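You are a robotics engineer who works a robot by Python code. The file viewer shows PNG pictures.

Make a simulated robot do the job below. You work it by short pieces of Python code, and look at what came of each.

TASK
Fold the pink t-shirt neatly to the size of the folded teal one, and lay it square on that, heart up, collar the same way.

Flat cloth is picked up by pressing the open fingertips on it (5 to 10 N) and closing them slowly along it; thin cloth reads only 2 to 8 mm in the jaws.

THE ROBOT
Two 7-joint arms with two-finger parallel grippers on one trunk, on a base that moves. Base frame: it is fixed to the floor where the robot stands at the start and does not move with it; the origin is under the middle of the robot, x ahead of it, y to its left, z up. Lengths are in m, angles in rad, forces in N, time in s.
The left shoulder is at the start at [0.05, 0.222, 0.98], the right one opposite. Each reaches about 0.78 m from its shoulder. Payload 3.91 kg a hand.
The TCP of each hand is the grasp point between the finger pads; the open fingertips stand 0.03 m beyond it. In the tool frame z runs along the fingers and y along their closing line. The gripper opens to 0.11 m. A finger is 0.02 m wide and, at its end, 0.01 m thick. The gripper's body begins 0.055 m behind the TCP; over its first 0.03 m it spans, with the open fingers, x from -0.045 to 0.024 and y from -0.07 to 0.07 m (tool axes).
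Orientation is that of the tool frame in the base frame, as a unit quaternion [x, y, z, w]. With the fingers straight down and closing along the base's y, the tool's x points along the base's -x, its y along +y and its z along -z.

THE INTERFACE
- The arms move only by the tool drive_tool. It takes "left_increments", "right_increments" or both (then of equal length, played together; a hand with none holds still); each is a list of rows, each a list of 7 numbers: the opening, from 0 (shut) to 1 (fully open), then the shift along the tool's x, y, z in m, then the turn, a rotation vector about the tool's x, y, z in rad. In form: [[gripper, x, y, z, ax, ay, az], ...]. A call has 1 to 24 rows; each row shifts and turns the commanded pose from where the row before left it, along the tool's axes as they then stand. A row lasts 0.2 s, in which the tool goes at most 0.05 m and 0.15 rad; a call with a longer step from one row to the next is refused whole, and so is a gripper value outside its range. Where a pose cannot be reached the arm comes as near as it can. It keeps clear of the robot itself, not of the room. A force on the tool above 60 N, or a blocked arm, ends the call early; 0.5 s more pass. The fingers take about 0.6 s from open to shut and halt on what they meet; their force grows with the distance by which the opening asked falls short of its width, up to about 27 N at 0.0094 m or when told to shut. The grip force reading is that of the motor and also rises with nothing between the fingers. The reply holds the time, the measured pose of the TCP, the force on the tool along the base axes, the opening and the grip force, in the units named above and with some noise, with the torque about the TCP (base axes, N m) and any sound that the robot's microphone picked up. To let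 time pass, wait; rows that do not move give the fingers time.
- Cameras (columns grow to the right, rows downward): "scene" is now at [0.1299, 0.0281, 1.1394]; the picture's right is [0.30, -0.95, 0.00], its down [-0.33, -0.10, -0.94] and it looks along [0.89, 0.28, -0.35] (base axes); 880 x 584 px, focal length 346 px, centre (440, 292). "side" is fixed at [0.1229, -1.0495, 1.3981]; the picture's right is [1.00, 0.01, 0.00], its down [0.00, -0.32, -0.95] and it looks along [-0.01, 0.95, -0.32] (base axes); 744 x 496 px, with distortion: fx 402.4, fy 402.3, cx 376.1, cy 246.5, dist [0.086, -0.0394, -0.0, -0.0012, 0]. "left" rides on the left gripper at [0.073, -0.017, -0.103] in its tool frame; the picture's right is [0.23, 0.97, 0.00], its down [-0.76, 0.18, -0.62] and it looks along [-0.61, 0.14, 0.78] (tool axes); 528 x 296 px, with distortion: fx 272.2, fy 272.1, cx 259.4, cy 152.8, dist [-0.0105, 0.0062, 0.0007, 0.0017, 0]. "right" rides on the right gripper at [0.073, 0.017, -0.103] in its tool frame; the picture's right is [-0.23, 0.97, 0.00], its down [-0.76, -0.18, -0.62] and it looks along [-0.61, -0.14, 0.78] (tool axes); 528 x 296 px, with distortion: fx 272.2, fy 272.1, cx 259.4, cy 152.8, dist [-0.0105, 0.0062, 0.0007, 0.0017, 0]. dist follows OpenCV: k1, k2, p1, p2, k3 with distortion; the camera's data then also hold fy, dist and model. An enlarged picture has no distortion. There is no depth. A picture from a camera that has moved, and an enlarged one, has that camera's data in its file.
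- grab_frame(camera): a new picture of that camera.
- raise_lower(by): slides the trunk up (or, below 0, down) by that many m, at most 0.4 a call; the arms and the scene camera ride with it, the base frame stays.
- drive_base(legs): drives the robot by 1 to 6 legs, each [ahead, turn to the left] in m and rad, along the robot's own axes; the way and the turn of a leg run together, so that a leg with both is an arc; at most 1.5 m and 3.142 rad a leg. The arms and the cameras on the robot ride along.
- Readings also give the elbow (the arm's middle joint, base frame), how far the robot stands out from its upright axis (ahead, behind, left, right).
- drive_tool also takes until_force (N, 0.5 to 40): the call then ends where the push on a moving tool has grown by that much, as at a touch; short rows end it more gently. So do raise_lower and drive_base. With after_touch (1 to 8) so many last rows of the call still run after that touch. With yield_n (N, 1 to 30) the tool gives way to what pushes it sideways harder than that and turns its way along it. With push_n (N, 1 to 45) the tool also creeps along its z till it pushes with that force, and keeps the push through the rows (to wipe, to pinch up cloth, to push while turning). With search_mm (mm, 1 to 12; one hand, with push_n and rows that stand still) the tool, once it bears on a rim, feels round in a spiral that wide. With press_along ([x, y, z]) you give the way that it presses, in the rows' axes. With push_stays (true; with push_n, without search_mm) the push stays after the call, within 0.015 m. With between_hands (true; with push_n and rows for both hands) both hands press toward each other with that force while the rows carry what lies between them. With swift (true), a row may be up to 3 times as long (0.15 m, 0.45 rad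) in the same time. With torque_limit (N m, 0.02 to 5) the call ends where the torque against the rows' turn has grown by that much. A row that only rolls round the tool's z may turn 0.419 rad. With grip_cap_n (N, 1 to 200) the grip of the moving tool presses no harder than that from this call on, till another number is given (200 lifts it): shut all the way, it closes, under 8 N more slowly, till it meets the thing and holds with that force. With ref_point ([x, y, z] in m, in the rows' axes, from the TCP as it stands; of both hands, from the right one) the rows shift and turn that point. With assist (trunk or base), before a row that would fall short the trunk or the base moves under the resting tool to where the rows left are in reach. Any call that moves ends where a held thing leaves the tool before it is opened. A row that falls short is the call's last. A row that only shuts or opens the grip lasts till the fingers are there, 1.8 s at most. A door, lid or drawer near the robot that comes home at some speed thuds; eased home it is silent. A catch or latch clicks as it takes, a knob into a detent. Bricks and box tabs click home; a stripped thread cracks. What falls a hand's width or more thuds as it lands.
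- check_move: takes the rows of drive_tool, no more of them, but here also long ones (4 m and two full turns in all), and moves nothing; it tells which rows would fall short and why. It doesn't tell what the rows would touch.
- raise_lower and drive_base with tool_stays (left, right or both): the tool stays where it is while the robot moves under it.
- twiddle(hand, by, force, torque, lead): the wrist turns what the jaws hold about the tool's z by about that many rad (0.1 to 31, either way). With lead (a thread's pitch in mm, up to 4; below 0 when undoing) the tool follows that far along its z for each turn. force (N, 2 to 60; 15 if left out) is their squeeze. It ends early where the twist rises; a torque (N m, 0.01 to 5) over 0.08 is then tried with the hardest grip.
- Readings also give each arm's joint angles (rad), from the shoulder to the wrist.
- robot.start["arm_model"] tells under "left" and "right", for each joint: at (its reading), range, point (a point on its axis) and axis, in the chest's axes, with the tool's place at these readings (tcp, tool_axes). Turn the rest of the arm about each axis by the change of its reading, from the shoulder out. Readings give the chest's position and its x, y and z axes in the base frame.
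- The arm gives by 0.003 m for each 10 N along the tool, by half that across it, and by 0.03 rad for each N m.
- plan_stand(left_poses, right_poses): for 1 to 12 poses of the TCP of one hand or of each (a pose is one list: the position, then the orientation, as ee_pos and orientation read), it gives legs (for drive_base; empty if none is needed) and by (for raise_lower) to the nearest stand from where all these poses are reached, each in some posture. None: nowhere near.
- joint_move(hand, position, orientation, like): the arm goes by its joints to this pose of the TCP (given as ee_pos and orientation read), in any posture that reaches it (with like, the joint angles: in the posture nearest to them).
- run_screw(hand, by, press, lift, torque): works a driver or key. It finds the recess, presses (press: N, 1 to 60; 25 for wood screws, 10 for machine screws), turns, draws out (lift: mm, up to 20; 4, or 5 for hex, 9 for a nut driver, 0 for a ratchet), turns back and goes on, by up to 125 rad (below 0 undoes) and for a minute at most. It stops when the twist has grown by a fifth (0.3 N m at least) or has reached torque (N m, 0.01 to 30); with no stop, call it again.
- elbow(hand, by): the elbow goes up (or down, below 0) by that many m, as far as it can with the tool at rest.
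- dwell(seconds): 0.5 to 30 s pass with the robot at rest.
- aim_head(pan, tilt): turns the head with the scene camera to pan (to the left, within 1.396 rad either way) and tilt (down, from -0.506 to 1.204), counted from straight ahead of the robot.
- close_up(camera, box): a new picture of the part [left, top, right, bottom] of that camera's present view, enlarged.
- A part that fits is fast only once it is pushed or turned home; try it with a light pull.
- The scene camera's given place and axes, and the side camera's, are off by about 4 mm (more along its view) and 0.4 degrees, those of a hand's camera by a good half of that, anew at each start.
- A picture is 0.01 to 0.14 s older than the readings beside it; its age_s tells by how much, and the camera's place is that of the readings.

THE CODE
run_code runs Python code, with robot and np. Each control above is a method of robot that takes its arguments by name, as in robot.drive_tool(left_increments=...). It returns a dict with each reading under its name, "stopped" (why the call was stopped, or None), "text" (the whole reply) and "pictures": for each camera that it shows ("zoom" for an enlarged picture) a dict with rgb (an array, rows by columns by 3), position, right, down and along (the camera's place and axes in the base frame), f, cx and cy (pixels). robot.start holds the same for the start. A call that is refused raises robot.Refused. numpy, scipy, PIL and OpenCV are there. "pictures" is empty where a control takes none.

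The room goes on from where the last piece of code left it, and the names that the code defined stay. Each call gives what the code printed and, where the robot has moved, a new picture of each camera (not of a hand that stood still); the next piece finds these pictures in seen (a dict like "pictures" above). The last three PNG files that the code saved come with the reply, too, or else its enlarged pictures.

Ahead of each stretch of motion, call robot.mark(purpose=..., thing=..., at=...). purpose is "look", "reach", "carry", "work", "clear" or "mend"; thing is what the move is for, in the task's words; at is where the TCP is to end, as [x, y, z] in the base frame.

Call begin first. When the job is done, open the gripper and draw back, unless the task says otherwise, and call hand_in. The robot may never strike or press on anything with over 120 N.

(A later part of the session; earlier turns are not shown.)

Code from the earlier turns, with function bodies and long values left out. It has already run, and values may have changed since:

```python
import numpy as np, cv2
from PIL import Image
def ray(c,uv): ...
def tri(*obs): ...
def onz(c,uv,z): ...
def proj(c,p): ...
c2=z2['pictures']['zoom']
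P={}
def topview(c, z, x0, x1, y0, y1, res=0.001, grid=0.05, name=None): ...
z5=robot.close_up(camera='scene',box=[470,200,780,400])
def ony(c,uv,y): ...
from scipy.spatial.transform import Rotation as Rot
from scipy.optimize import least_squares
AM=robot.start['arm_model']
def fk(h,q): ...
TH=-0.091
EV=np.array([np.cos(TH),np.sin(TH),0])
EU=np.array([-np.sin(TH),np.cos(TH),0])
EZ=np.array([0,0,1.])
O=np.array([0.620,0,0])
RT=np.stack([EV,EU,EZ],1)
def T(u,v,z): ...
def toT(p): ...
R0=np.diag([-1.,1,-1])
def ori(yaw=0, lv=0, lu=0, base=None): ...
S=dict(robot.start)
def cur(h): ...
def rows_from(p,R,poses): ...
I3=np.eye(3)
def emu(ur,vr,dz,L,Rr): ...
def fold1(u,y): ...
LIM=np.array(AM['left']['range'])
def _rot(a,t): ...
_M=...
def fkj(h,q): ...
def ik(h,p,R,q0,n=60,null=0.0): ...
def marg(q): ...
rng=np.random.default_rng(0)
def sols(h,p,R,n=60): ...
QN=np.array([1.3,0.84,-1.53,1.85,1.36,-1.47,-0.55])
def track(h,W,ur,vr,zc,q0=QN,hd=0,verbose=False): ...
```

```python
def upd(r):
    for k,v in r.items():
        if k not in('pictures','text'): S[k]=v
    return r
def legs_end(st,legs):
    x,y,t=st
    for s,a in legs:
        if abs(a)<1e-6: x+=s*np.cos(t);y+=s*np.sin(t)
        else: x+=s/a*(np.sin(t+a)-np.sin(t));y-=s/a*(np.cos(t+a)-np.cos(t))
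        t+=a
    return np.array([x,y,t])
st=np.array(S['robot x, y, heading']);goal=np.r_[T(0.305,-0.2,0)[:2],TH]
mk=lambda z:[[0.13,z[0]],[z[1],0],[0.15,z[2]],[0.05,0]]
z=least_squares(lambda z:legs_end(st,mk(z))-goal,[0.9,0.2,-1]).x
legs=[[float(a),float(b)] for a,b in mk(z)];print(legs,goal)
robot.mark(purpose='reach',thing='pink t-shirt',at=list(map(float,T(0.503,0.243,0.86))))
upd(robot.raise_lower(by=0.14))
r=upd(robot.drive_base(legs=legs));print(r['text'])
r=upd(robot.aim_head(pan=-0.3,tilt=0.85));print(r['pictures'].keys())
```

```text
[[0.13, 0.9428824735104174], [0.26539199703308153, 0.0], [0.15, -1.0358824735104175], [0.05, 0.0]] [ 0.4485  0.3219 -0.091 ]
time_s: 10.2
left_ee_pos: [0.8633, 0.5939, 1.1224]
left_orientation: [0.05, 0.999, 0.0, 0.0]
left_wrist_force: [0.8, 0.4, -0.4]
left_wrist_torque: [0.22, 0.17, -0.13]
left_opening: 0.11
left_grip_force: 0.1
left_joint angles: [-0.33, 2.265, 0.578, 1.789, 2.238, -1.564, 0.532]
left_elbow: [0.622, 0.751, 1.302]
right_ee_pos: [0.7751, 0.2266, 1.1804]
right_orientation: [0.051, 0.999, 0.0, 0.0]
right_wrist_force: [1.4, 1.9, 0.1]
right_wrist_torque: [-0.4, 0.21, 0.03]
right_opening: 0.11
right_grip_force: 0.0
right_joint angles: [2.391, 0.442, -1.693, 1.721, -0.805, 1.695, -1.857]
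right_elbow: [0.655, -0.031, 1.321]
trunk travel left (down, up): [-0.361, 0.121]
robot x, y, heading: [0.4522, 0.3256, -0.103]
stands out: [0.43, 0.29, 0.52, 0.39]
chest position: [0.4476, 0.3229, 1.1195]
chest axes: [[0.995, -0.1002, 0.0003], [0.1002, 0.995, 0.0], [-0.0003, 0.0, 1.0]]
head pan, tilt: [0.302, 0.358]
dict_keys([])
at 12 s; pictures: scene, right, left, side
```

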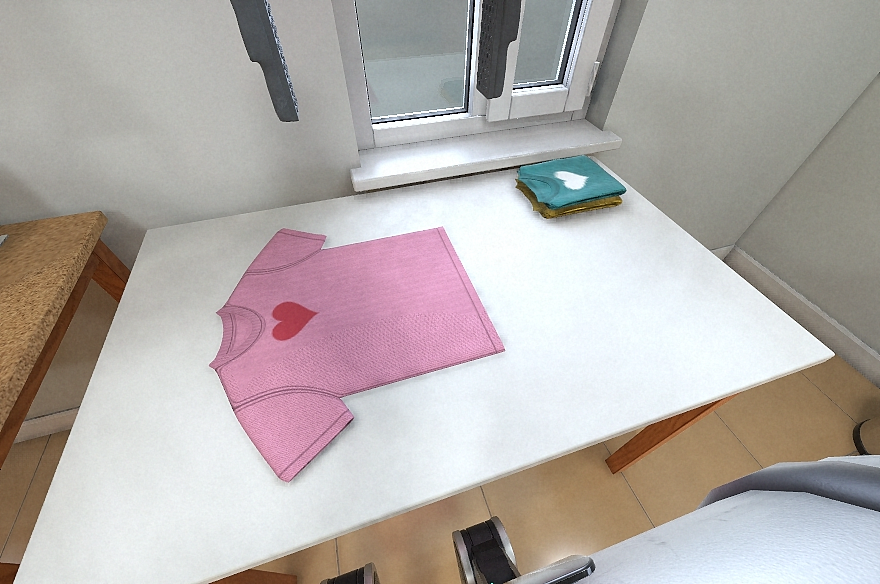

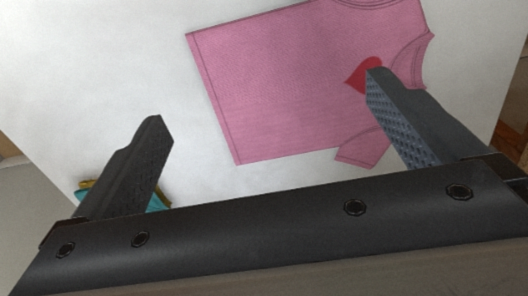

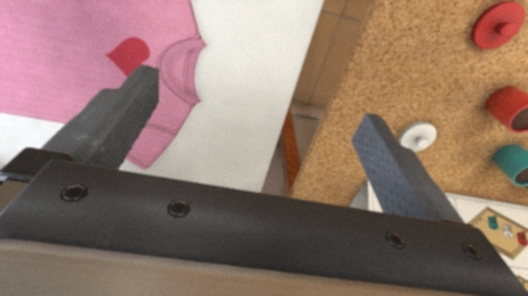

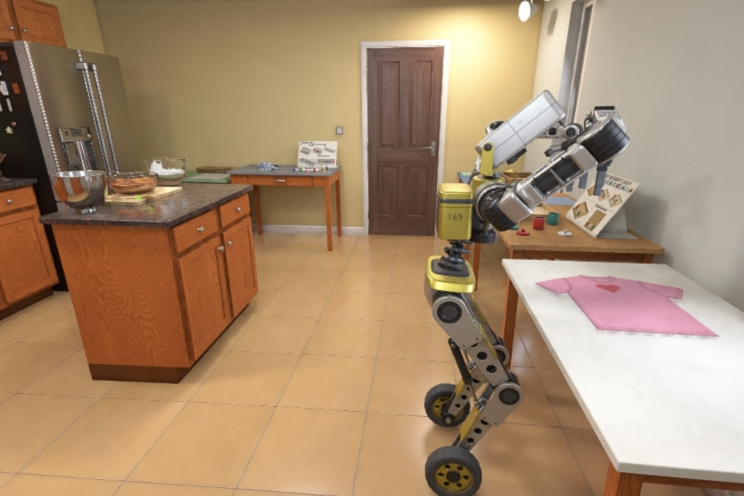

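```python
sc2=seen['scene'];print({a:b for a,b in sc2.items() if a!='rgb'})
d1=robot.close_up(camera='scene',box=[500,135,645,231])['pictures']['zoom']
d2=robot.close_up(camera='scene',box=[150,205,570,490])['pictures']['zoom']
def topT(c,z,u0,u1,v0,v1,res=0.001,grid=0.05,name=None):
    c=dict(c);
    for k in('right','down','along'): c[k]=RT.T@np.array(c[k])
    c['position']=RT.T@(np.array(c['position'])-O)
    return topview(c,z,v0,v1,u0,u1,res,grid,name)
Image.fromarray(d1['rgb']).save('a.png')
topT(d2,0.755,0.0,0.65,0.0,0.65,0.0007,0.05,'b.png')
topT(d1,0.795,-0.42,-0.06,0.38,0.72,0.0004,0.02,'c.png');
```

```text
{'position': array([0.5606, 0.2881, 1.2359]), 'right': array([-0.3886, -0.9214,  0.    ]), 'down': array([-0.6924,  0.2921, -0.6597]), 'along': array([ 0.6079, -0.2564, -0.7515]), 'f': 346.5, 'cx': 440.0, 'cy': 292.0, 'age_s': 0.023}
at 12 s; pictures: a.png, b.png, c.png
```

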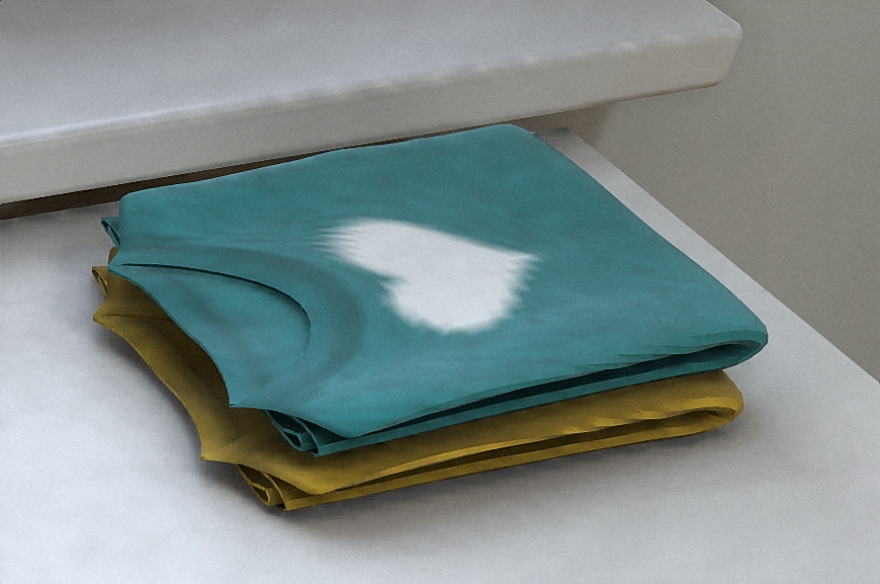

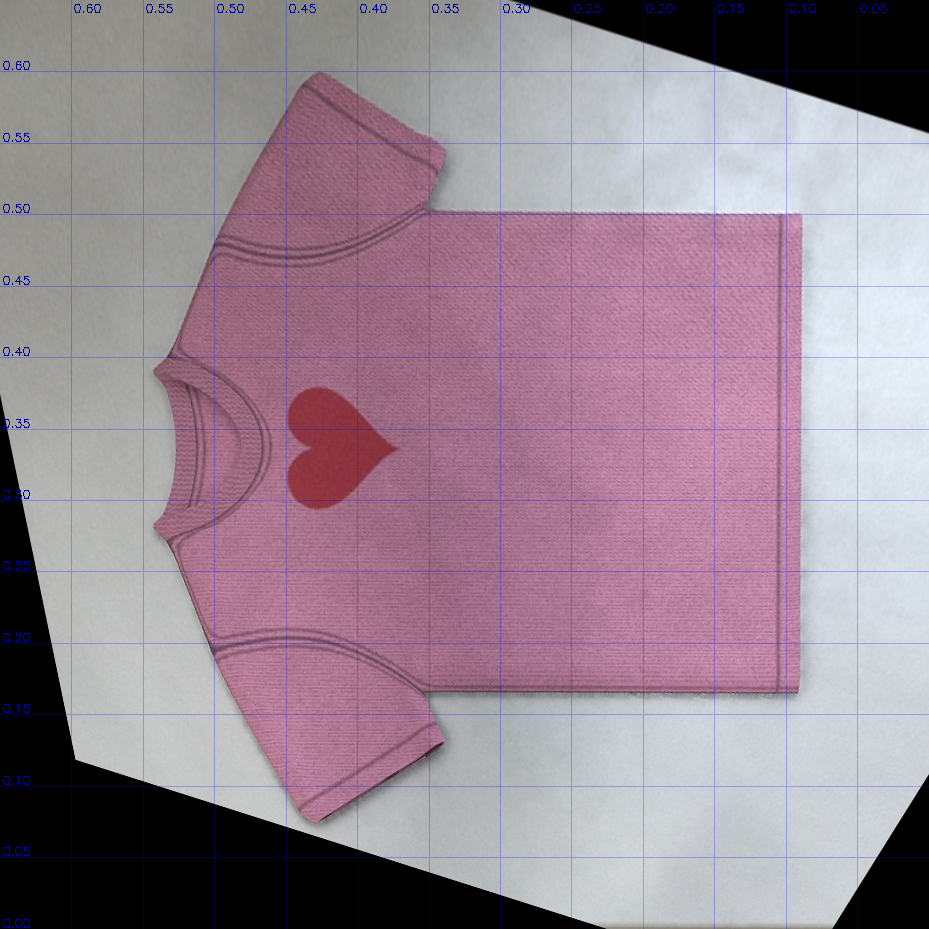

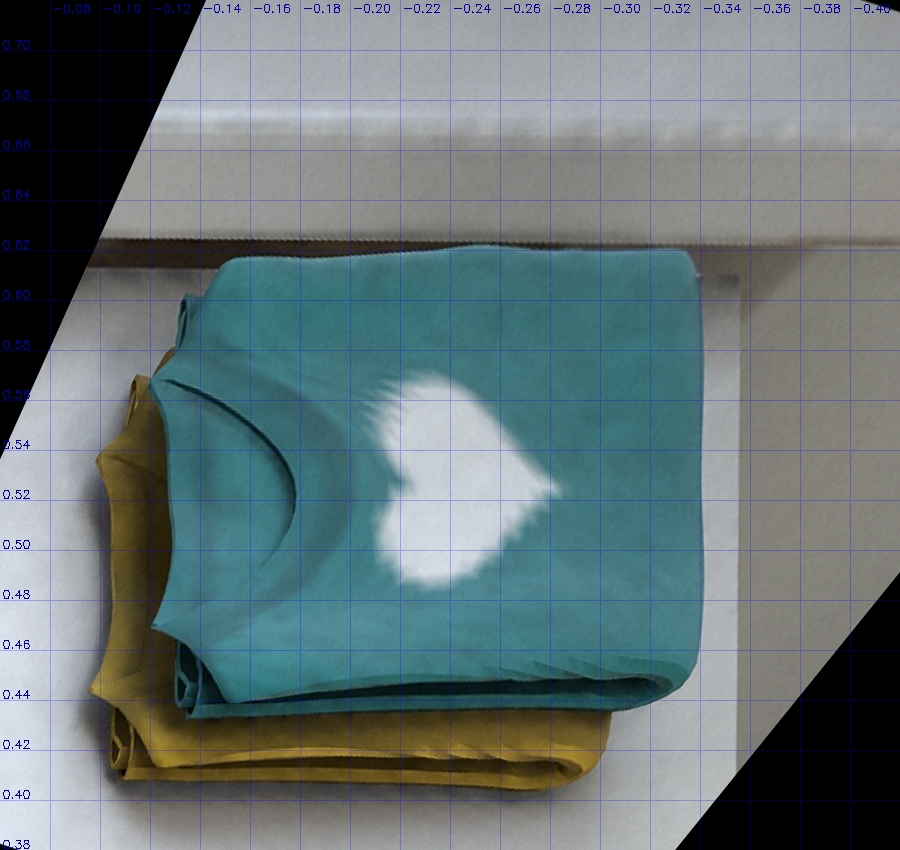

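```python
for k,(a,b) in {'colN':((121,262),(230,406)),'colF':((101,185),(109,266)),'heart':((545,268),(541,258)),'shN':((200,292),(349,437)),'hemN':((178,308),(318,456)),'yhemN':((142,352),(286,510)),'ycolN':((90,306),(201,459)),'shF':((155,154),(123,196)),'foldF':((615,201),(515,125)),'foldN':((755,362),(768,338)),'tabFR':((770,267),(568,128))}.items():
    p,e=tri((c2,a),(d1,b));print(k,toT(p),np.round(e,4))
c5=z5['pictures']['zoom']
p,e=tri((c5,(823,284)),(d1,(742,25)));print('sill top R',toT(p),e)
p,e=tri((c5,(818,311)),(d1,(722,82)));print('sill bot R',toT(p),e)
p,e=tri((c5,(70,201)),(sc2,(352,176)));print('sill top L',toT(p),e)
for k,uv in {'roomcorner':(727,262),'wallR':(879,375),'tNR':(834,355),'tFL':(147,229)}.items(): print(k,toT(onz(sc2,uv,0 if k[0]!='t' else 0.751)))
print('leg',toT(onz(sc2,(612,474),0)))
```

```text
colN [-0.1321  0.4858  0.7811] [0.0009 0.0009]
colF [-0.1299  0.5844  0.7824] [0.002 0.002]
heart [-0.2934  0.5315  0.7871] [0.0013 0.0013]
shN [-0.158   0.4476  0.7871] [0.0011 0.0011]
hemN [-0.1522  0.454   0.7762] [0.0009 0.0009]
yhemN [-0.1423  0.4508  0.7561] [0.0012 0.0012]
ycolN [-0.1236  0.484   0.7602] [0.0012 0.0012]
shF [-0.1541  0.623   0.7882] [0.0019 0.0019]
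foldF [-0.3361  0.6189  0.7926] [0.0018 0.0018]
foldN [-0.3469  0.4588  0.7849] [0.0008 0.0008]
tabFR [-0.4171  0.676   0.7512] [0.0012 0.0012]
sill top R [-0.4917  0.6721  0.7911] [np.float64(0.0010092431691073064), np.float64(0.001009243169107622)]
sill bot R [-0.4961  0.6749  0.7622] [np.float64(0.001008331760622923), np.float64(0.0010083317606229257)]
sill top L [0.258  0.7035 0.7859] [np.float64(0.00820656824395843), np.float64(0.008206568243958344)]
roomcorner [-1.5146  0.6969  0.    ]
wallR [-1.5567  0.0138  0.    ]
tNR [-0.4097  0.0002  0.751 ]
tFL [0.7147 0.6942 0.751 ]
leg [-0.3414  0.0295  0.    ]
at 12 s; pictures: none, as the robot has not moved
```

```python
def chest(): return np.array(S['chest position']),np.array(S['chest axes']).T
def ikw(h,p,R,q0,**k):
    c,C=chest();return ik(h,C.T@(p-c),C.T@R,q0,**k)
c,C=chest();print(C, fk('left',S['left_joint angles'])[0], C.T@(np.array(S['left_ee_pos'])-c))
PRE={'left':(T(0.503,0.245,0.88),ori(-90)),'right':(T(0.104,0.245,0.88),ori(90))}
QP={}
for h in PRE:
    q,e,pts=ikw(h,*PRE[h],QN,null=0.15);QP[h]=q;print(h,np.round(q,2),e)
    q0=np.array(S[h+'_joint angles'])
    for s in np.linspace(0,1,9):
        p,R,pts,_=fkj(h,q0+(q-q0)*s);print('  tcp',np.round(toT(C@p+c),2),'dir',np.round(R[:,2],1),'elb',np.round(toT(C@pts[3]+c),2))
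```

```text
[[ 0.995   0.1002  0.    ]
 [-0.1002  0.995   0.    ]
 [ 0.      0.      1.    ]] [0.3861 0.3112 0.0026] [0.3865 0.3114 0.0027]
left [ 1.4   0.82 -1.51  1.79  1.44 -1.53 -0.59] 5.423696936146394e-08
  tcp [0.61 0.19 1.12] dir [-0.  0. -1.] elb [ 0.75 -0.07  1.3 ]
  tcp [0.69 0.17 1.1 ] dir [ 0. -0. -1.] elb [ 0.78 -0.11  1.27]
  tcp [0.74 0.16 1.06] dir [ 0.1 -0.1 -1. ] elb [ 0.81 -0.14  1.22]
  tcp [0.75 0.16 1.01] dir [ 0.1 -0.2 -1. ] elb [ 0.82 -0.14  1.16]
  tcp [0.72 0.17 0.95] dir [ 0.  -0.3 -1. ] elb [ 0.82 -0.12  1.11]
  tcp [0.67 0.19 0.91] dir [-0.  -0.3 -0.9] elb [ 0.82 -0.08  1.08]
  tcp [0.61 0.21 0.89] dir [-0.1 -0.3 -1. ] elb [ 0.8  -0.03  1.06]
  tcp [0.55 0.23 0.88] dir [-0.1 -0.2 -1. ] elb [0.77 0.02 1.06]
  tcp [0.5  0.25 0.88] dir [ 0. -0. -1.] elb [0.73 0.07 1.08]
right [ 1.4   0.81 -1.51  1.77  1.44 -1.53 -0.61] 5.477422706173957e-08
  tcp [0.24 0.13 1.18] dir [ 0.  0. -1.] elb [-0.03  0.04  1.32]
  tcp [0.32 0.12 1.18] dir [-0.2  0.5 -0.8] elb [-0.04  0.06  1.29]
  tcp [0.37 0.14 1.22] dir [-0.3  0.8 -0.4] elb [-0.05  0.07  1.26]
  tcp [0.38 0.2  1.26] dir [-0.1  1.  -0.1] elb [-0.06  0.08  1.23]
  tcp [0.35 0.29 1.26] dir [0.3 0.9 0.1] elb [-0.08  0.09  1.2 ]
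  tcp [0.29 0.37 1.19] dir [ 0.7  0.7 -0. ] elb [-0.09  0.09  1.17]
  tcp [0.22 0.4  1.07] dir [ 0.8  0.4 -0.4] elb [-0.1   0.08  1.14]
  tcp [0.16 0.35 0.95] dir [ 0.5  0.2 -0.8] elb [-0.11  0.07  1.11]
  tcp [0.1  0.25 0.88] dir [ 0.  0. -1.] elb [-0.12  0.06  1.08]
at 12 s; pictures: none, as the robot has not moved
```

```python
def quat(R): return list(map(float,Rot.from_matrix(R).as_quat()))
fl=lambda a:list(map(float,a))
for h in ('left','right'):
    robot.mark(purpose='reach',thing='pink t-shirt',at=fl(PRE[h][0]))
    try:
        r=upd(robot.joint_move(hand=h,position=fl(PRE[h][0]),orientation=quat(PRE[h][1]),like=fl(QP[h])))
        print(h,r['stopped'],r[h+'_joint angles'],toT(r[h+'_ee_pos']),r['time_s'])
    except robot.Refused as e: print(h,'refused',e)
r=upd(robot.aim_head(pan=0.0,tilt=0.95));print(r['text'])
```

```text
left None [1.354, 0.819, -1.456, 1.791, 1.417, -1.564, -0.595] [0.5028 0.245  0.8796] 15.6
right None [1.374, 0.803, -1.477, 1.77, 1.429, -1.552, -0.62] [0.1046 0.245  0.8797] 20.2
time_s: 21.4
left_ee_pos: [0.9098, 0.4786, 0.8798]
left_orientation: [0.737, 0.676, 0.0, -0.001]
left_wrist_force: [-0.4, 0.7, -0.8]
left_wrist_torque: [0.09, 0.0, -0.08]
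left_opening: 0.11
left_grip_force: 0.1
left_joint angles: [1.354, 0.819, -1.454, 1.789, 1.419, -1.564, -0.595]
left_elbow: [0.753, 0.72, 1.075]
right_ee_pos: [0.8737, 0.0818, 0.8802]
right_orientation: [-0.675, 0.738, 0.001, 0.0]
right_wrist_force: [2.9, 1.2, 0.4]
right_wrist_torque: [-0.19, 0.44, 0.01]
right_opening: 0.11
right_grip_force: 0.1
right_joint angles: [1.374, 0.803, -1.477, 1.772, 1.429, -1.55, -0.62]
right_elbow: [0.672, -0.124, 1.079]
trunk travel left (down, up): [-0.361, 0.121]
robot x, y, heading: [0.4525, 0.3256, -0.103]
stands out: [0.52, 0.29, 0.49, 0.49]
chest position: [0.4481, 0.3228, 1.1199]
chest axes: [[0.995, -0.1002, 0.0], [0.1002, 0.995, 0.0], [0.0, 0.0, 1.0]]
head pan, tilt: [0.002, 0.949]
at 21 s; pictures: scene, right, left, side
```

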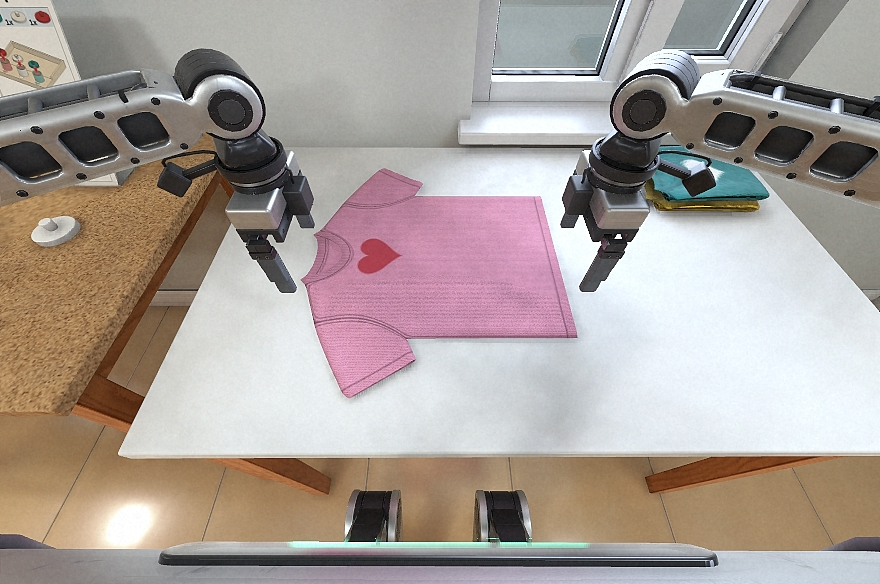

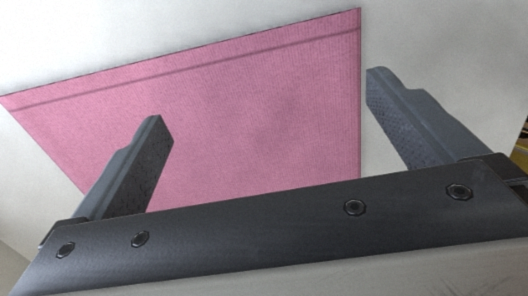

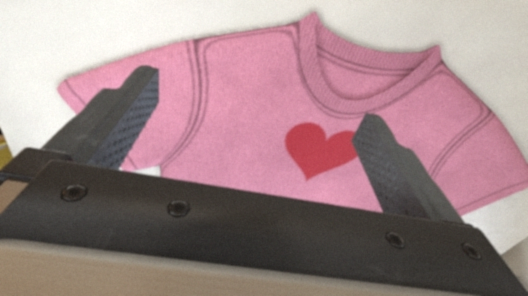

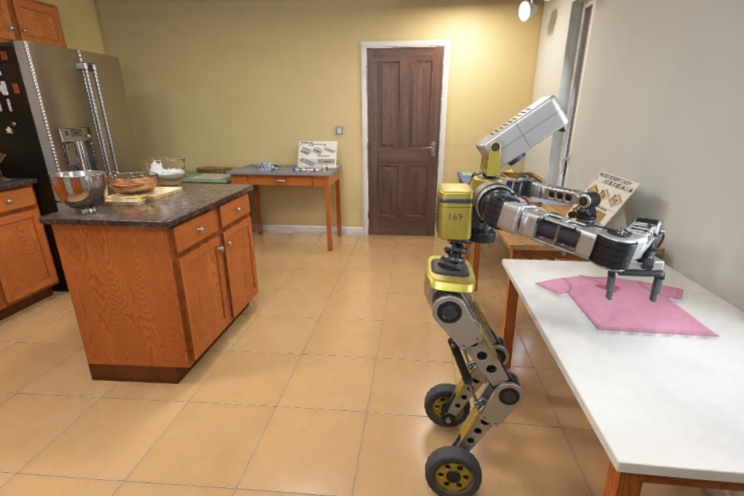

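```python
a=topT(seen['left'],0.755,0.40,0.58,0.12,0.42,0.0005,0.02)
b=topT(seen['right'],0.755,0.04,0.22,0.12,0.42,0.0005,0.02)
Image.fromarray(np.hstack([a,b])).save('a.png')
p,e=tri((seen['right'],(360,8)),(seen['scene'],(577,337)));print(toT(p),e)
p,e=tri((seen['left'],(314,11)),(seen['scene'],(302,280)));print(toT(p),e)
```

```text
[0.0901 0.1645 0.7542] [np.float64(0.0020796573666474684), np.float64(0.0020796573666477256)]
[0.5409 0.279  0.7545] [np.float64(0.0012927433542661829), np.float64(0.0012927433542663281)]
at 21 s; pictures: a.png
```

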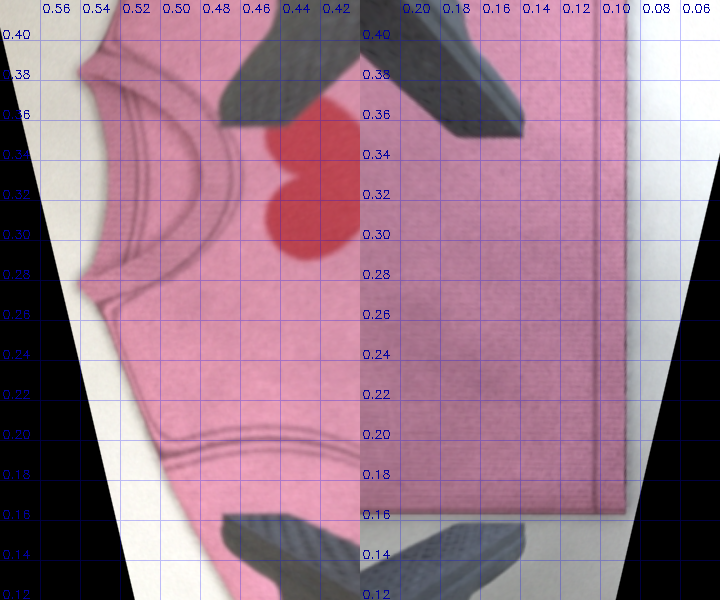

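```python
from scipy.interpolate import PchipInterpolator
from scipy.spatial.transform import RotationSpline,Slerp
G={'left':1.0,'right':1.0}
def plan(W,n,ease=True,ts=None):
    # W: hand -> list of (g,p,R) waypoints (start is the present pose); n rows
    out={}
    for h,w in W.items():
        p0,R_0=cur(h);ps=np.array([p0]+[x[1] for x in w]);Rs=Rot.from_matrix(np.array([R_0]+[x[2] for x in w]));gs=[G[h]]+[x[0] for x in w]
        if ts is None:
            d=np.linalg.norm(np.diff(ps,axis=0),axis=1)+0.15*(Rs[:-1].inv()*Rs[1:]).magnitude()+1e-4;t=np.r_[0,np.cumsum(d)]/d.sum()
        else: t=np.r_[0,ts]/ts[-1]
        s=np.arange(1,n+1)/n
        if ease: s=0.45*s+0.55*(3*s**2-2*s**3)
        s=np.clip(s,0,1);t[-1]=1
        pp=PchipInterpolator(t,ps)(s);RR=Slerp(t,Rs)(s).as_matrix();gg=np.interp(s,t,gs)
        out[h+'_increments']=rows_from(p0,R_0,list(zip(gg,pp,RR)))
    return out
def show(r):
    print('t',r['time_s'],'stopped',r['stopped'])
    for h in('left','right'): print(h,toT(r[h+'_ee_pos']),'F',r[h+'_wrist_force'],'open',r[h+'_opening'],'gf',r[h+'_grip_force'],'q',np.round(r[h+'_joint angles'],2))
def run(rows,**k):
    r=upd(robot.drive_tool(**rows,**k))
    for h in G:
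        if h+'_increments' in rows: G[h]=rows[h+'_increments'][-1][0]
    show(r)
    extra=[l for l in r['text'].split('\n') if not l.startswith(('left_','right_','time_s','trunk','robot x','stands','chest','head'))]
    if extra: print(extra)
    return r
def chk(rows):
    t=robot.check_move(**rows)['text'];print(t);return 'short' not in t
robot.mark(purpose='reach',thing='pink t-shirt',at=fl(T(0.500,0.242,0.783)))
rows=plan({'left':[(0.45,T(0.500,0.242,0.792),ori(-90))],'right':[(0.45,T(0.103,0.242,0.792),ori(90))]},6)
r=run(rows)
dn=[[0.45,0,0,0.002,0,0,0]]*8
r=run({'left_increments':dn,'right_increments':dn},until_force=5)
```

```text
t 23.1 stopped None
left [0.5001 0.2418 0.7922] F [0.4, 0.1, 1.4] open 0.049 gf 0.0 q [ 1.22  0.78 -1.55  1.71  1.28 -1.38 -0.61]
right [0.1022 0.2418 0.7912] F [0.7, 1.5, -1.3] open 0.0493 gf 0.0 q [ 1.21  0.78 -1.54  1.7   1.28 -1.38 -0.64]
["left joints allow a turn about the tool's z of: [2.443, -3.665]", "right joints allow a turn about the tool's z of: [3.665, -2.269]"]
t 25.1 stopped stopped in row 7 (right hand): the force on the tool changed by as much as was asked; the commanded pose now lies on the row's line, as far along as the tool got
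left [0.4998 0.2425 0.7828] F [0.3, 0.4, 2.6] open 0.049 gf 0.0 q [ 1.2   0.77 -1.55  1.7   1.27 -1.36 -0.61]
right [0.1025 0.2419 0.7833] F [0.7, 1.3, 1.4] open 0.0493 gf 0.1 q [ 1.2   0.77 -1.55  1.68  1.27 -1.37 -0.64]
["left joints allow a turn about the tool's z of: [2.443, -3.665]", "right joints allow a turn about the tool's z of: [4.189, -2.269]", "stopped in row 7 (right hand): the force on the tool changed by as much as was asked; the commanded pose now lies on the row's line, as far along as the tool got"]
at 25 s; pictures: scene, right, left, side
```

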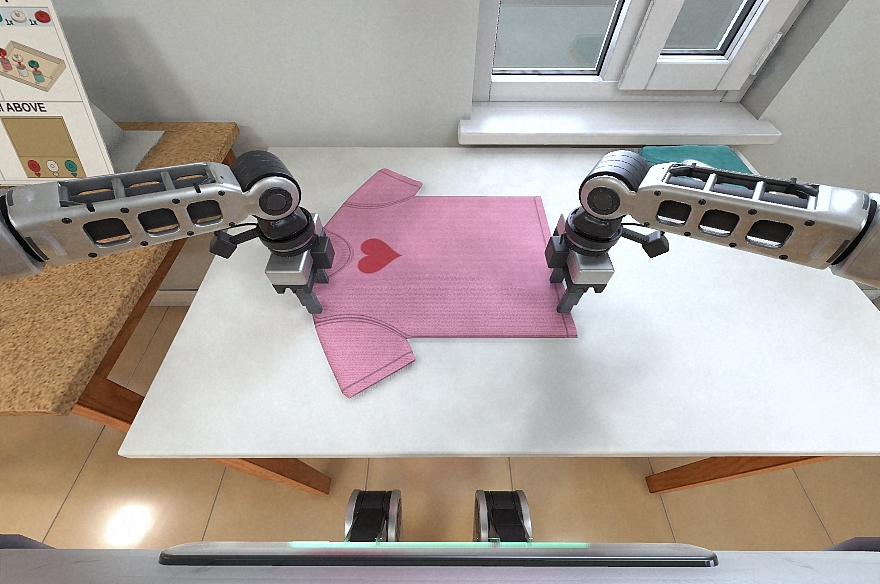

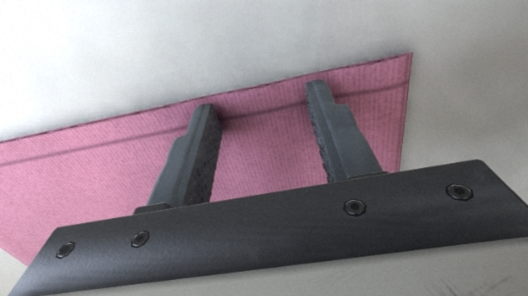

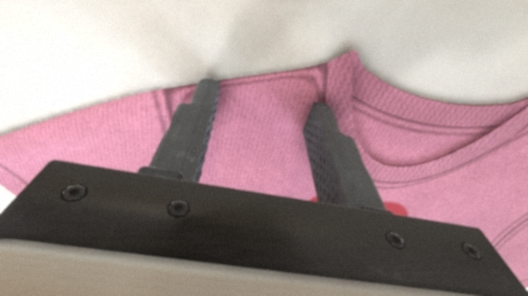

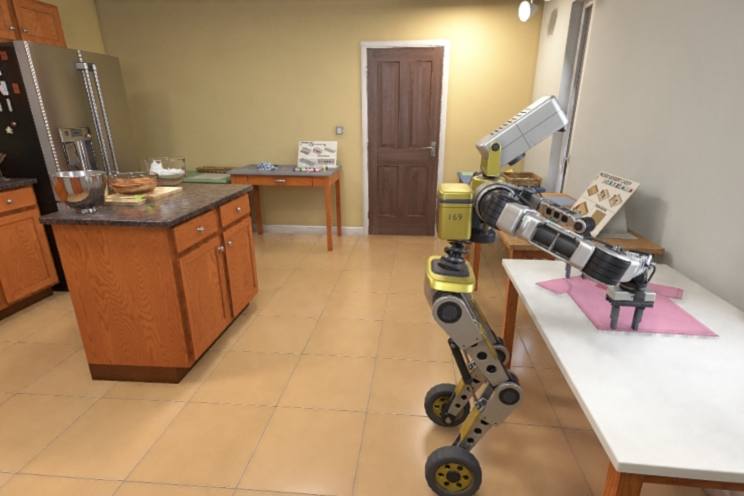

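```python
robot.mark(purpose='work',thing='pink t-shirt',at=fl(T(0.500,0.242,0.782)))
def pinch_rows(g0,hold=4,n=10): return [[g0,0,0,0,0,0,0]]*hold+[[float(g),0,0,0,0,0,0] for g in np.linspace(g0,0,n+1)[1:]]+[[0,0,0,0,0,0,0]]*2
pr=pinch_rows(0.45)
r=run({'left_increments':pr,'right_increments':pr},push_n=7)
a=robot.close_up(camera='right',box=[170,40,370,152])['pictures']['zoom']
b=robot.close_up(camera='left',box=[170,40,370,152])['pictures']['zoom']
```

```text
t 33.6 stopped None
left [0.4996 0.2428 0.7822] F [-0.5, 0.8, 6.8] open 0.0068 gf 2.6 q [ 1.19  0.77 -1.55  1.69  1.27 -1.36 -0.62]
right [0.1025 0.2421 0.7828] F [1.6, 2.4, 7.3] open 0.0062 gf 3.6 q [ 1.19  0.77 -1.54  1.68  1.26 -1.36 -0.64]
["left joints allow a turn about the tool's z of: [2.443, -3.665]", "right joints allow a turn about the tool's z of: [4.189, -2.269]"]
at 34 s; pictures: scene, right, left, side, 029_zoom.png, 030_zoom.png
```

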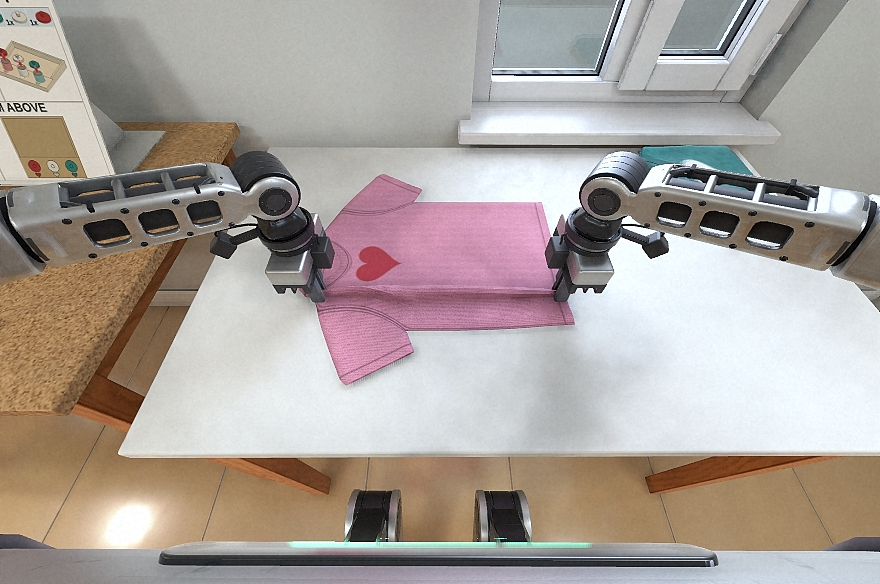

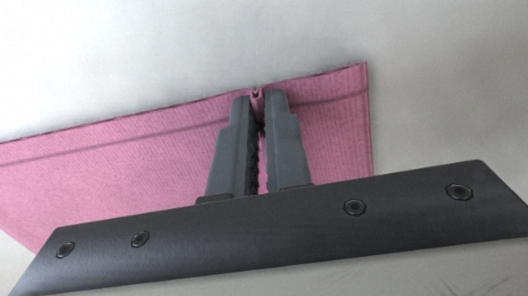

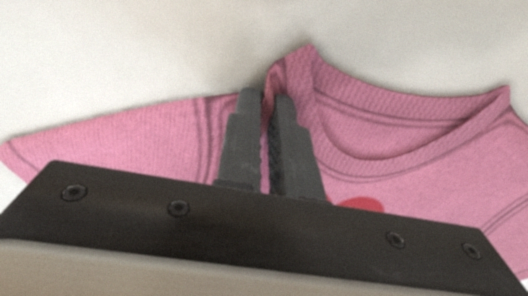

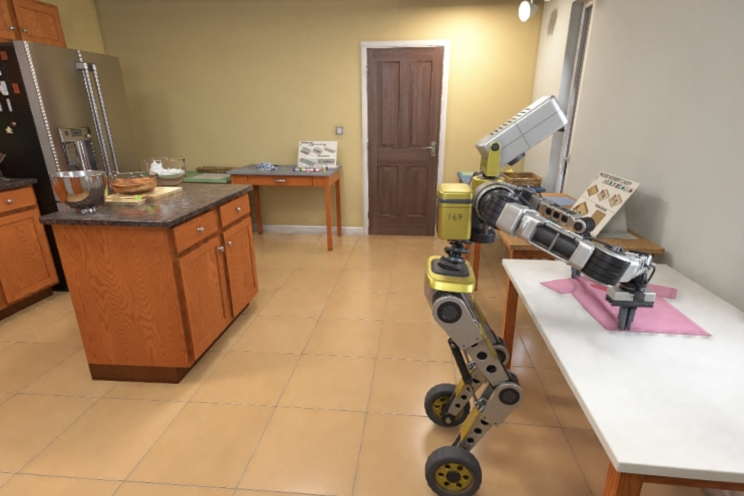

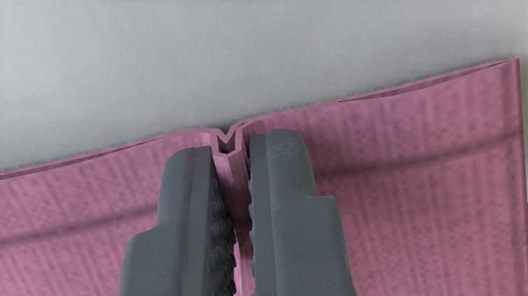

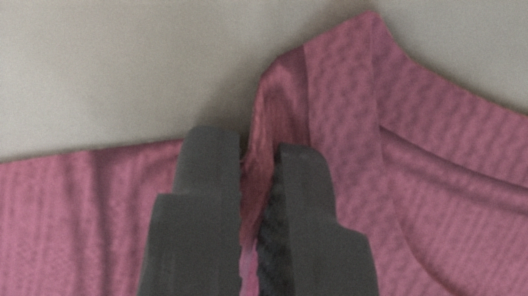

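```python
G['left']=G['right']=0.0
UL,UR=0.501,0.101
def both(W,g=0.0):
    # W rows: (v,z of the fingertips, lean toward +v)
    out={}
    for h,u,y in(('left',UL,-90),('right',UR,90)):
        out[h]=[]
        for w in W:
            R=ori(y,w[2]);out[h].append((w[3] if len(w)>3 else g,T(u,w[0],w[1])-0.03*R[:,2],R))
    return out
robot.mark(purpose='work',thing='pink t-shirt',at=fl(T(UL,0.39,0.95)))
rows=plan(both([(0.246,0.775,0),(0.30,0.85,-5),(0.39,0.92,-15)]),14)
if chk(rows): r=run(rows)
a=robot.close_up(camera='side',box=[560,230,744,350])['pictures']['zoom']
```

```text
every row is in reach
t 36.9 stopped None
left [0.5001 0.3826 0.9443] F [0.4, 0.2, -1.1] open 0.004 gf 27.0 q [ 1.49  0.6  -1.41  1.34  1.31 -1.48 -0.84]
right [0.101  0.3839 0.9441] F [0.3, 0.8, -0.8] open 0.0034 gf 26.7 q [ 1.49  0.58 -1.4   1.3   1.31 -1.48 -0.88]
["left joints allow a turn about the tool's z of: [2.094, -4.887]", "right joints allow a turn about the tool's z of: [4.887, -2.094]"]
at 37 s; pictures: scene, right, left, side, 034_zoom.png
```

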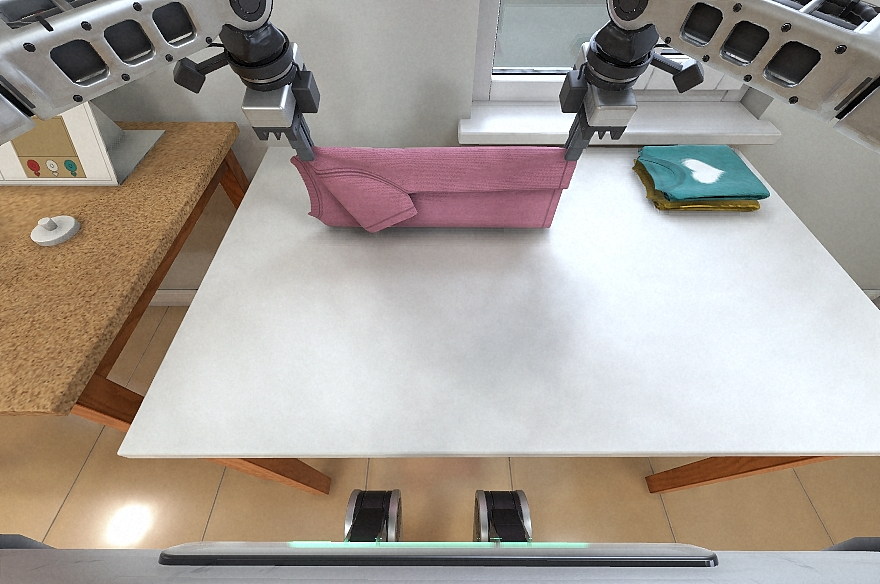

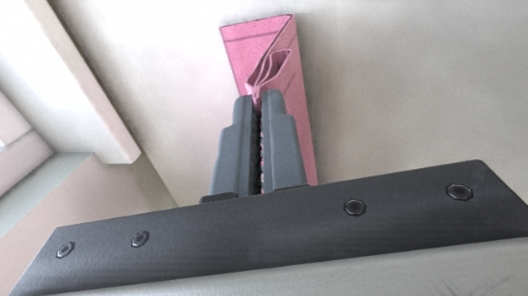

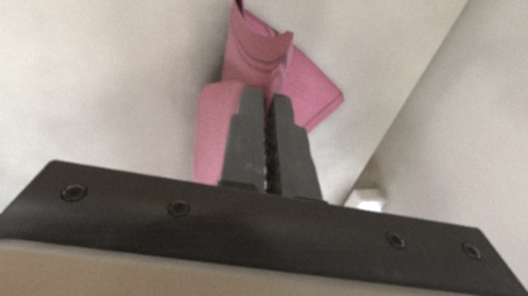

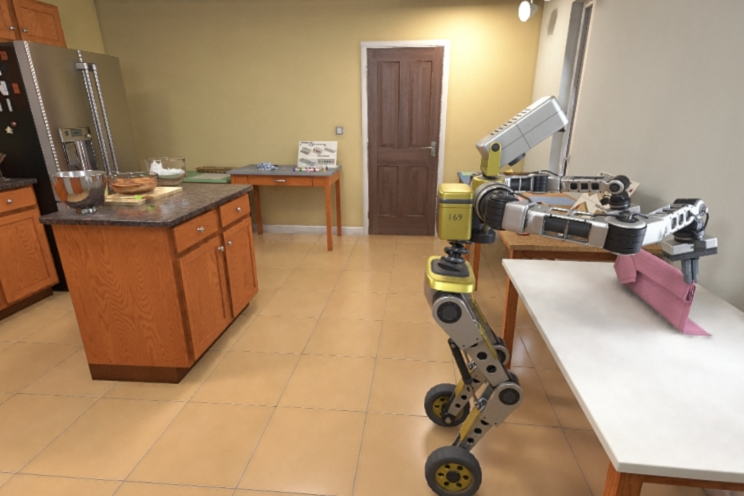

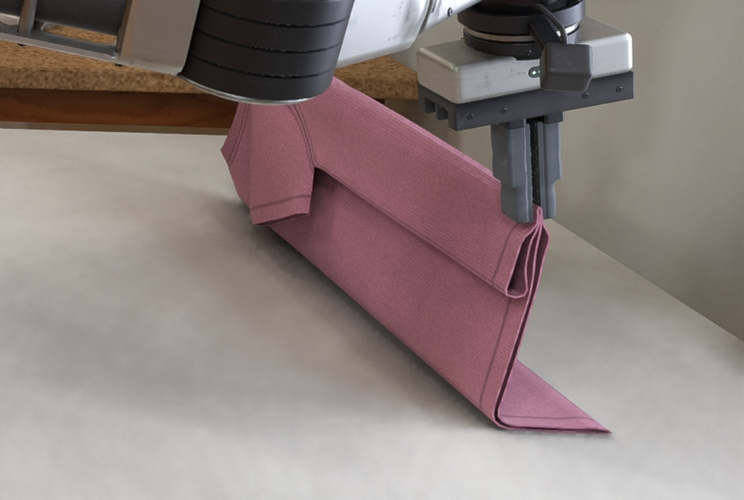

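```python
sc=seen['scene']
for k,(s1,s2) in {'sleeve':((372,232),(252,223)),'sleeve_low':((417,212),(308,214)),'flap':((568,187),(513,296)),'knee':((550,227),(499,427))}.items():
    p,e=tri((sc,s1),(a,s2));print(k,toT(p),np.round(e,4))
print('far hem',toT(onz(a,(611,433),0.753)))
```

```text
sleeve [0.4263 0.375  0.7741] [0.0003 0.0003]
sleeve_low [0.3411 0.3756 0.8198] [0.0004 0.0004]
flap [0.0895 0.3865 0.864 ] [0.001 0.001]
knee [0.0898 0.4004 0.7601] [0.0006 0.0006]
far hem [0.1028 0.4865 0.753 ]
at 37 s; pictures: none, as the robot has not moved
```

```python
robot.mark(purpose='work',thing='pink t-shirt',at=fl(T(UL,0.158,0.786)))
rows=plan(both([(0.36,0.897,-20),(0.325,0.878,-25),(0.25,0.812,-33),(0.22,0.795,-35),(0.187,0.768,-35),(0.175,0.762,-35)]),22)
if chk(rows): r=run(rows)
a=robot.close_up(camera='side',box=[520,250,720,380])['pictures']['zoom']
b=robot.close_up(camera='right',box=[110,20,410,188])['pictures']['zoom']
```

```text
every row is in reach
t 42.1 stopped None
left [0.5011 0.1568 0.7865] F [1.8, -1.4, 1.2] open 0.004 gf 27.2 q [ 0.97  1.03 -1.71  2.34  0.25 -1.29  0.01]
right [0.102  0.1578 0.7873] F [1.1, 1.8, 0.5] open 0.0034 gf 26.9 q [ 0.94  1.05 -1.67  2.33  0.26 -1.26 -0.03]
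["left joints allow a turn about the tool's z of: [3.491, -4.538]", "right joints allow a turn about the tool's z of: [4.538, -3.491]"]
at 42 s; pictures: scene, right, left, side, 038_zoom.png, 039_zoom.png
```

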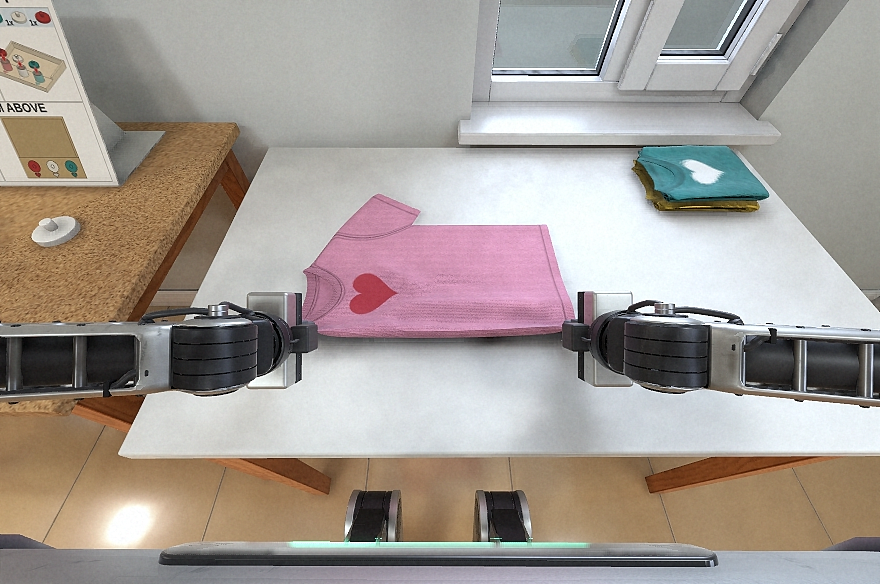

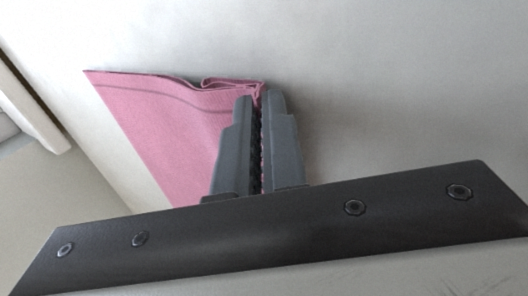

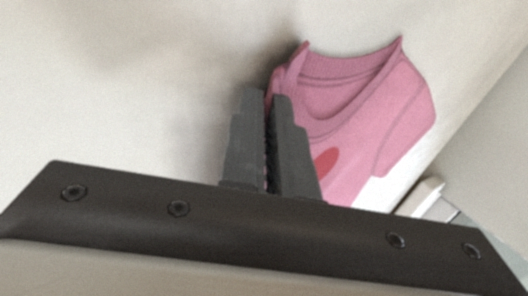

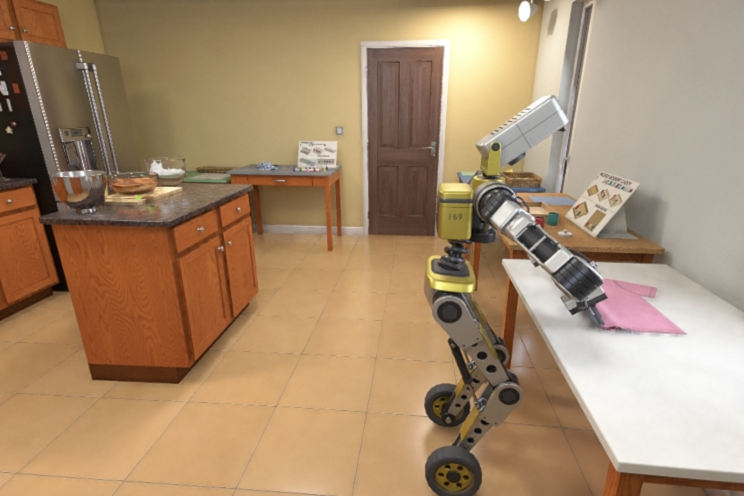

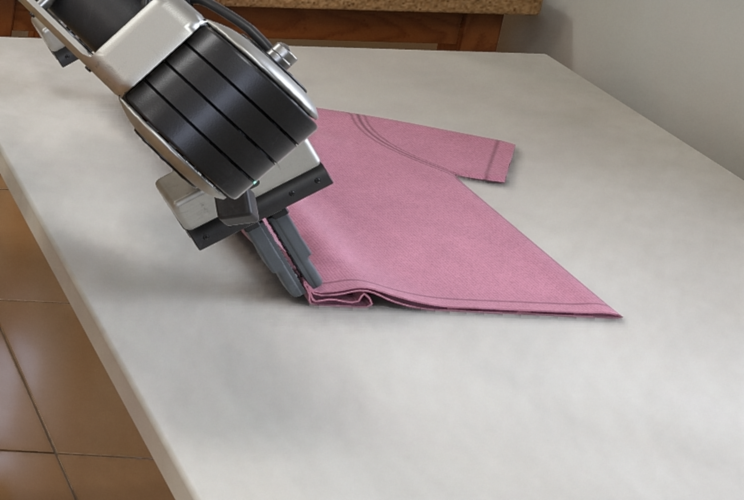

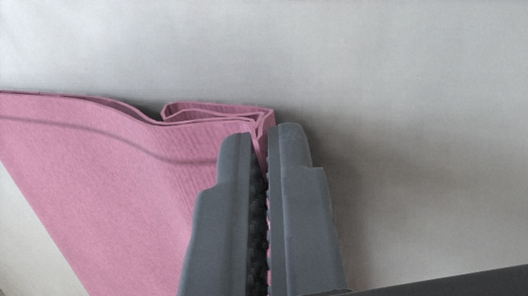

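```python
robot.mark(purpose='clear',thing='pink t-shirt',at=fl(T(UL,0.14,0.83)))
rows=plan(both([(0.174,0.764,-35,0.16),(0.172,0.766,-35,0.2),(0.160,0.778,-35,0.22),(0.150,0.80,-32,0.25)]),8,ease=False,ts=[3,4,6,8])
if chk(rows): r=run(rows)
robot.mark(purpose='reach',thing='pink t-shirt',at=fl(T(UL,0.335,0.87)))
rows=plan(both([(0.21,0.85,-18,0.35),(0.335,0.84,0,0.45)]),9)
if chk(rows): r=run(rows)
a=robot.close_up(camera='side',box=[540,260,720,360])['pictures']['zoom']
d=robot.close_up(camera='scene',box=[270,170,600,389])['pictures']['zoom']
Image.fromarray(a['rgb']).save('a.png')
topT(d,0.758,0.04,0.6,0.1,0.55,0.0006,0.05,'b.png');
```

```text
every row is in reach
t 44.5 stopped None
left [0.5006 0.1345 0.8257] F [2.0, -0.3, -0.1] open 0.0273 gf 0.0 q [ 1.02  1.09 -1.66  2.48  0.39 -1.39 -0.02]
right [0.101  0.1338 0.8248] F [1.8, 1.9, -0.8] open 0.0273 gf 0.0 q [ 1.02  1.11 -1.66  2.47  0.39 -1.36 -0.05]
["left joints allow a turn about the tool's z of: [3.491, -4.538]", "right joints allow a turn about the tool's z of: [4.538, -3.491]"]
every row is in reach
t 46.7 stopped None
left [0.5014 0.3347 0.8699] F [-1.1, -0.2, 0.3] open 0.048 gf 0.1 q [ 1.37  0.6  -1.44  1.32  1.41 -1.54 -0.85]
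right [0.1016 0.335  0.8703] F [0.1, 1.7, 0.2] open 0.0484 gf 0.0 q [ 1.37  0.58 -1.44  1.29  1.41 -1.54 -0.88]
["left joints allow a turn about the tool's z of: [2.094, -3.84]", "right joints allow a turn about the tool's z of: [3.84, -2.094]"]
at 47 s; pictures: scene, right, left, side, a.png, b.png
```

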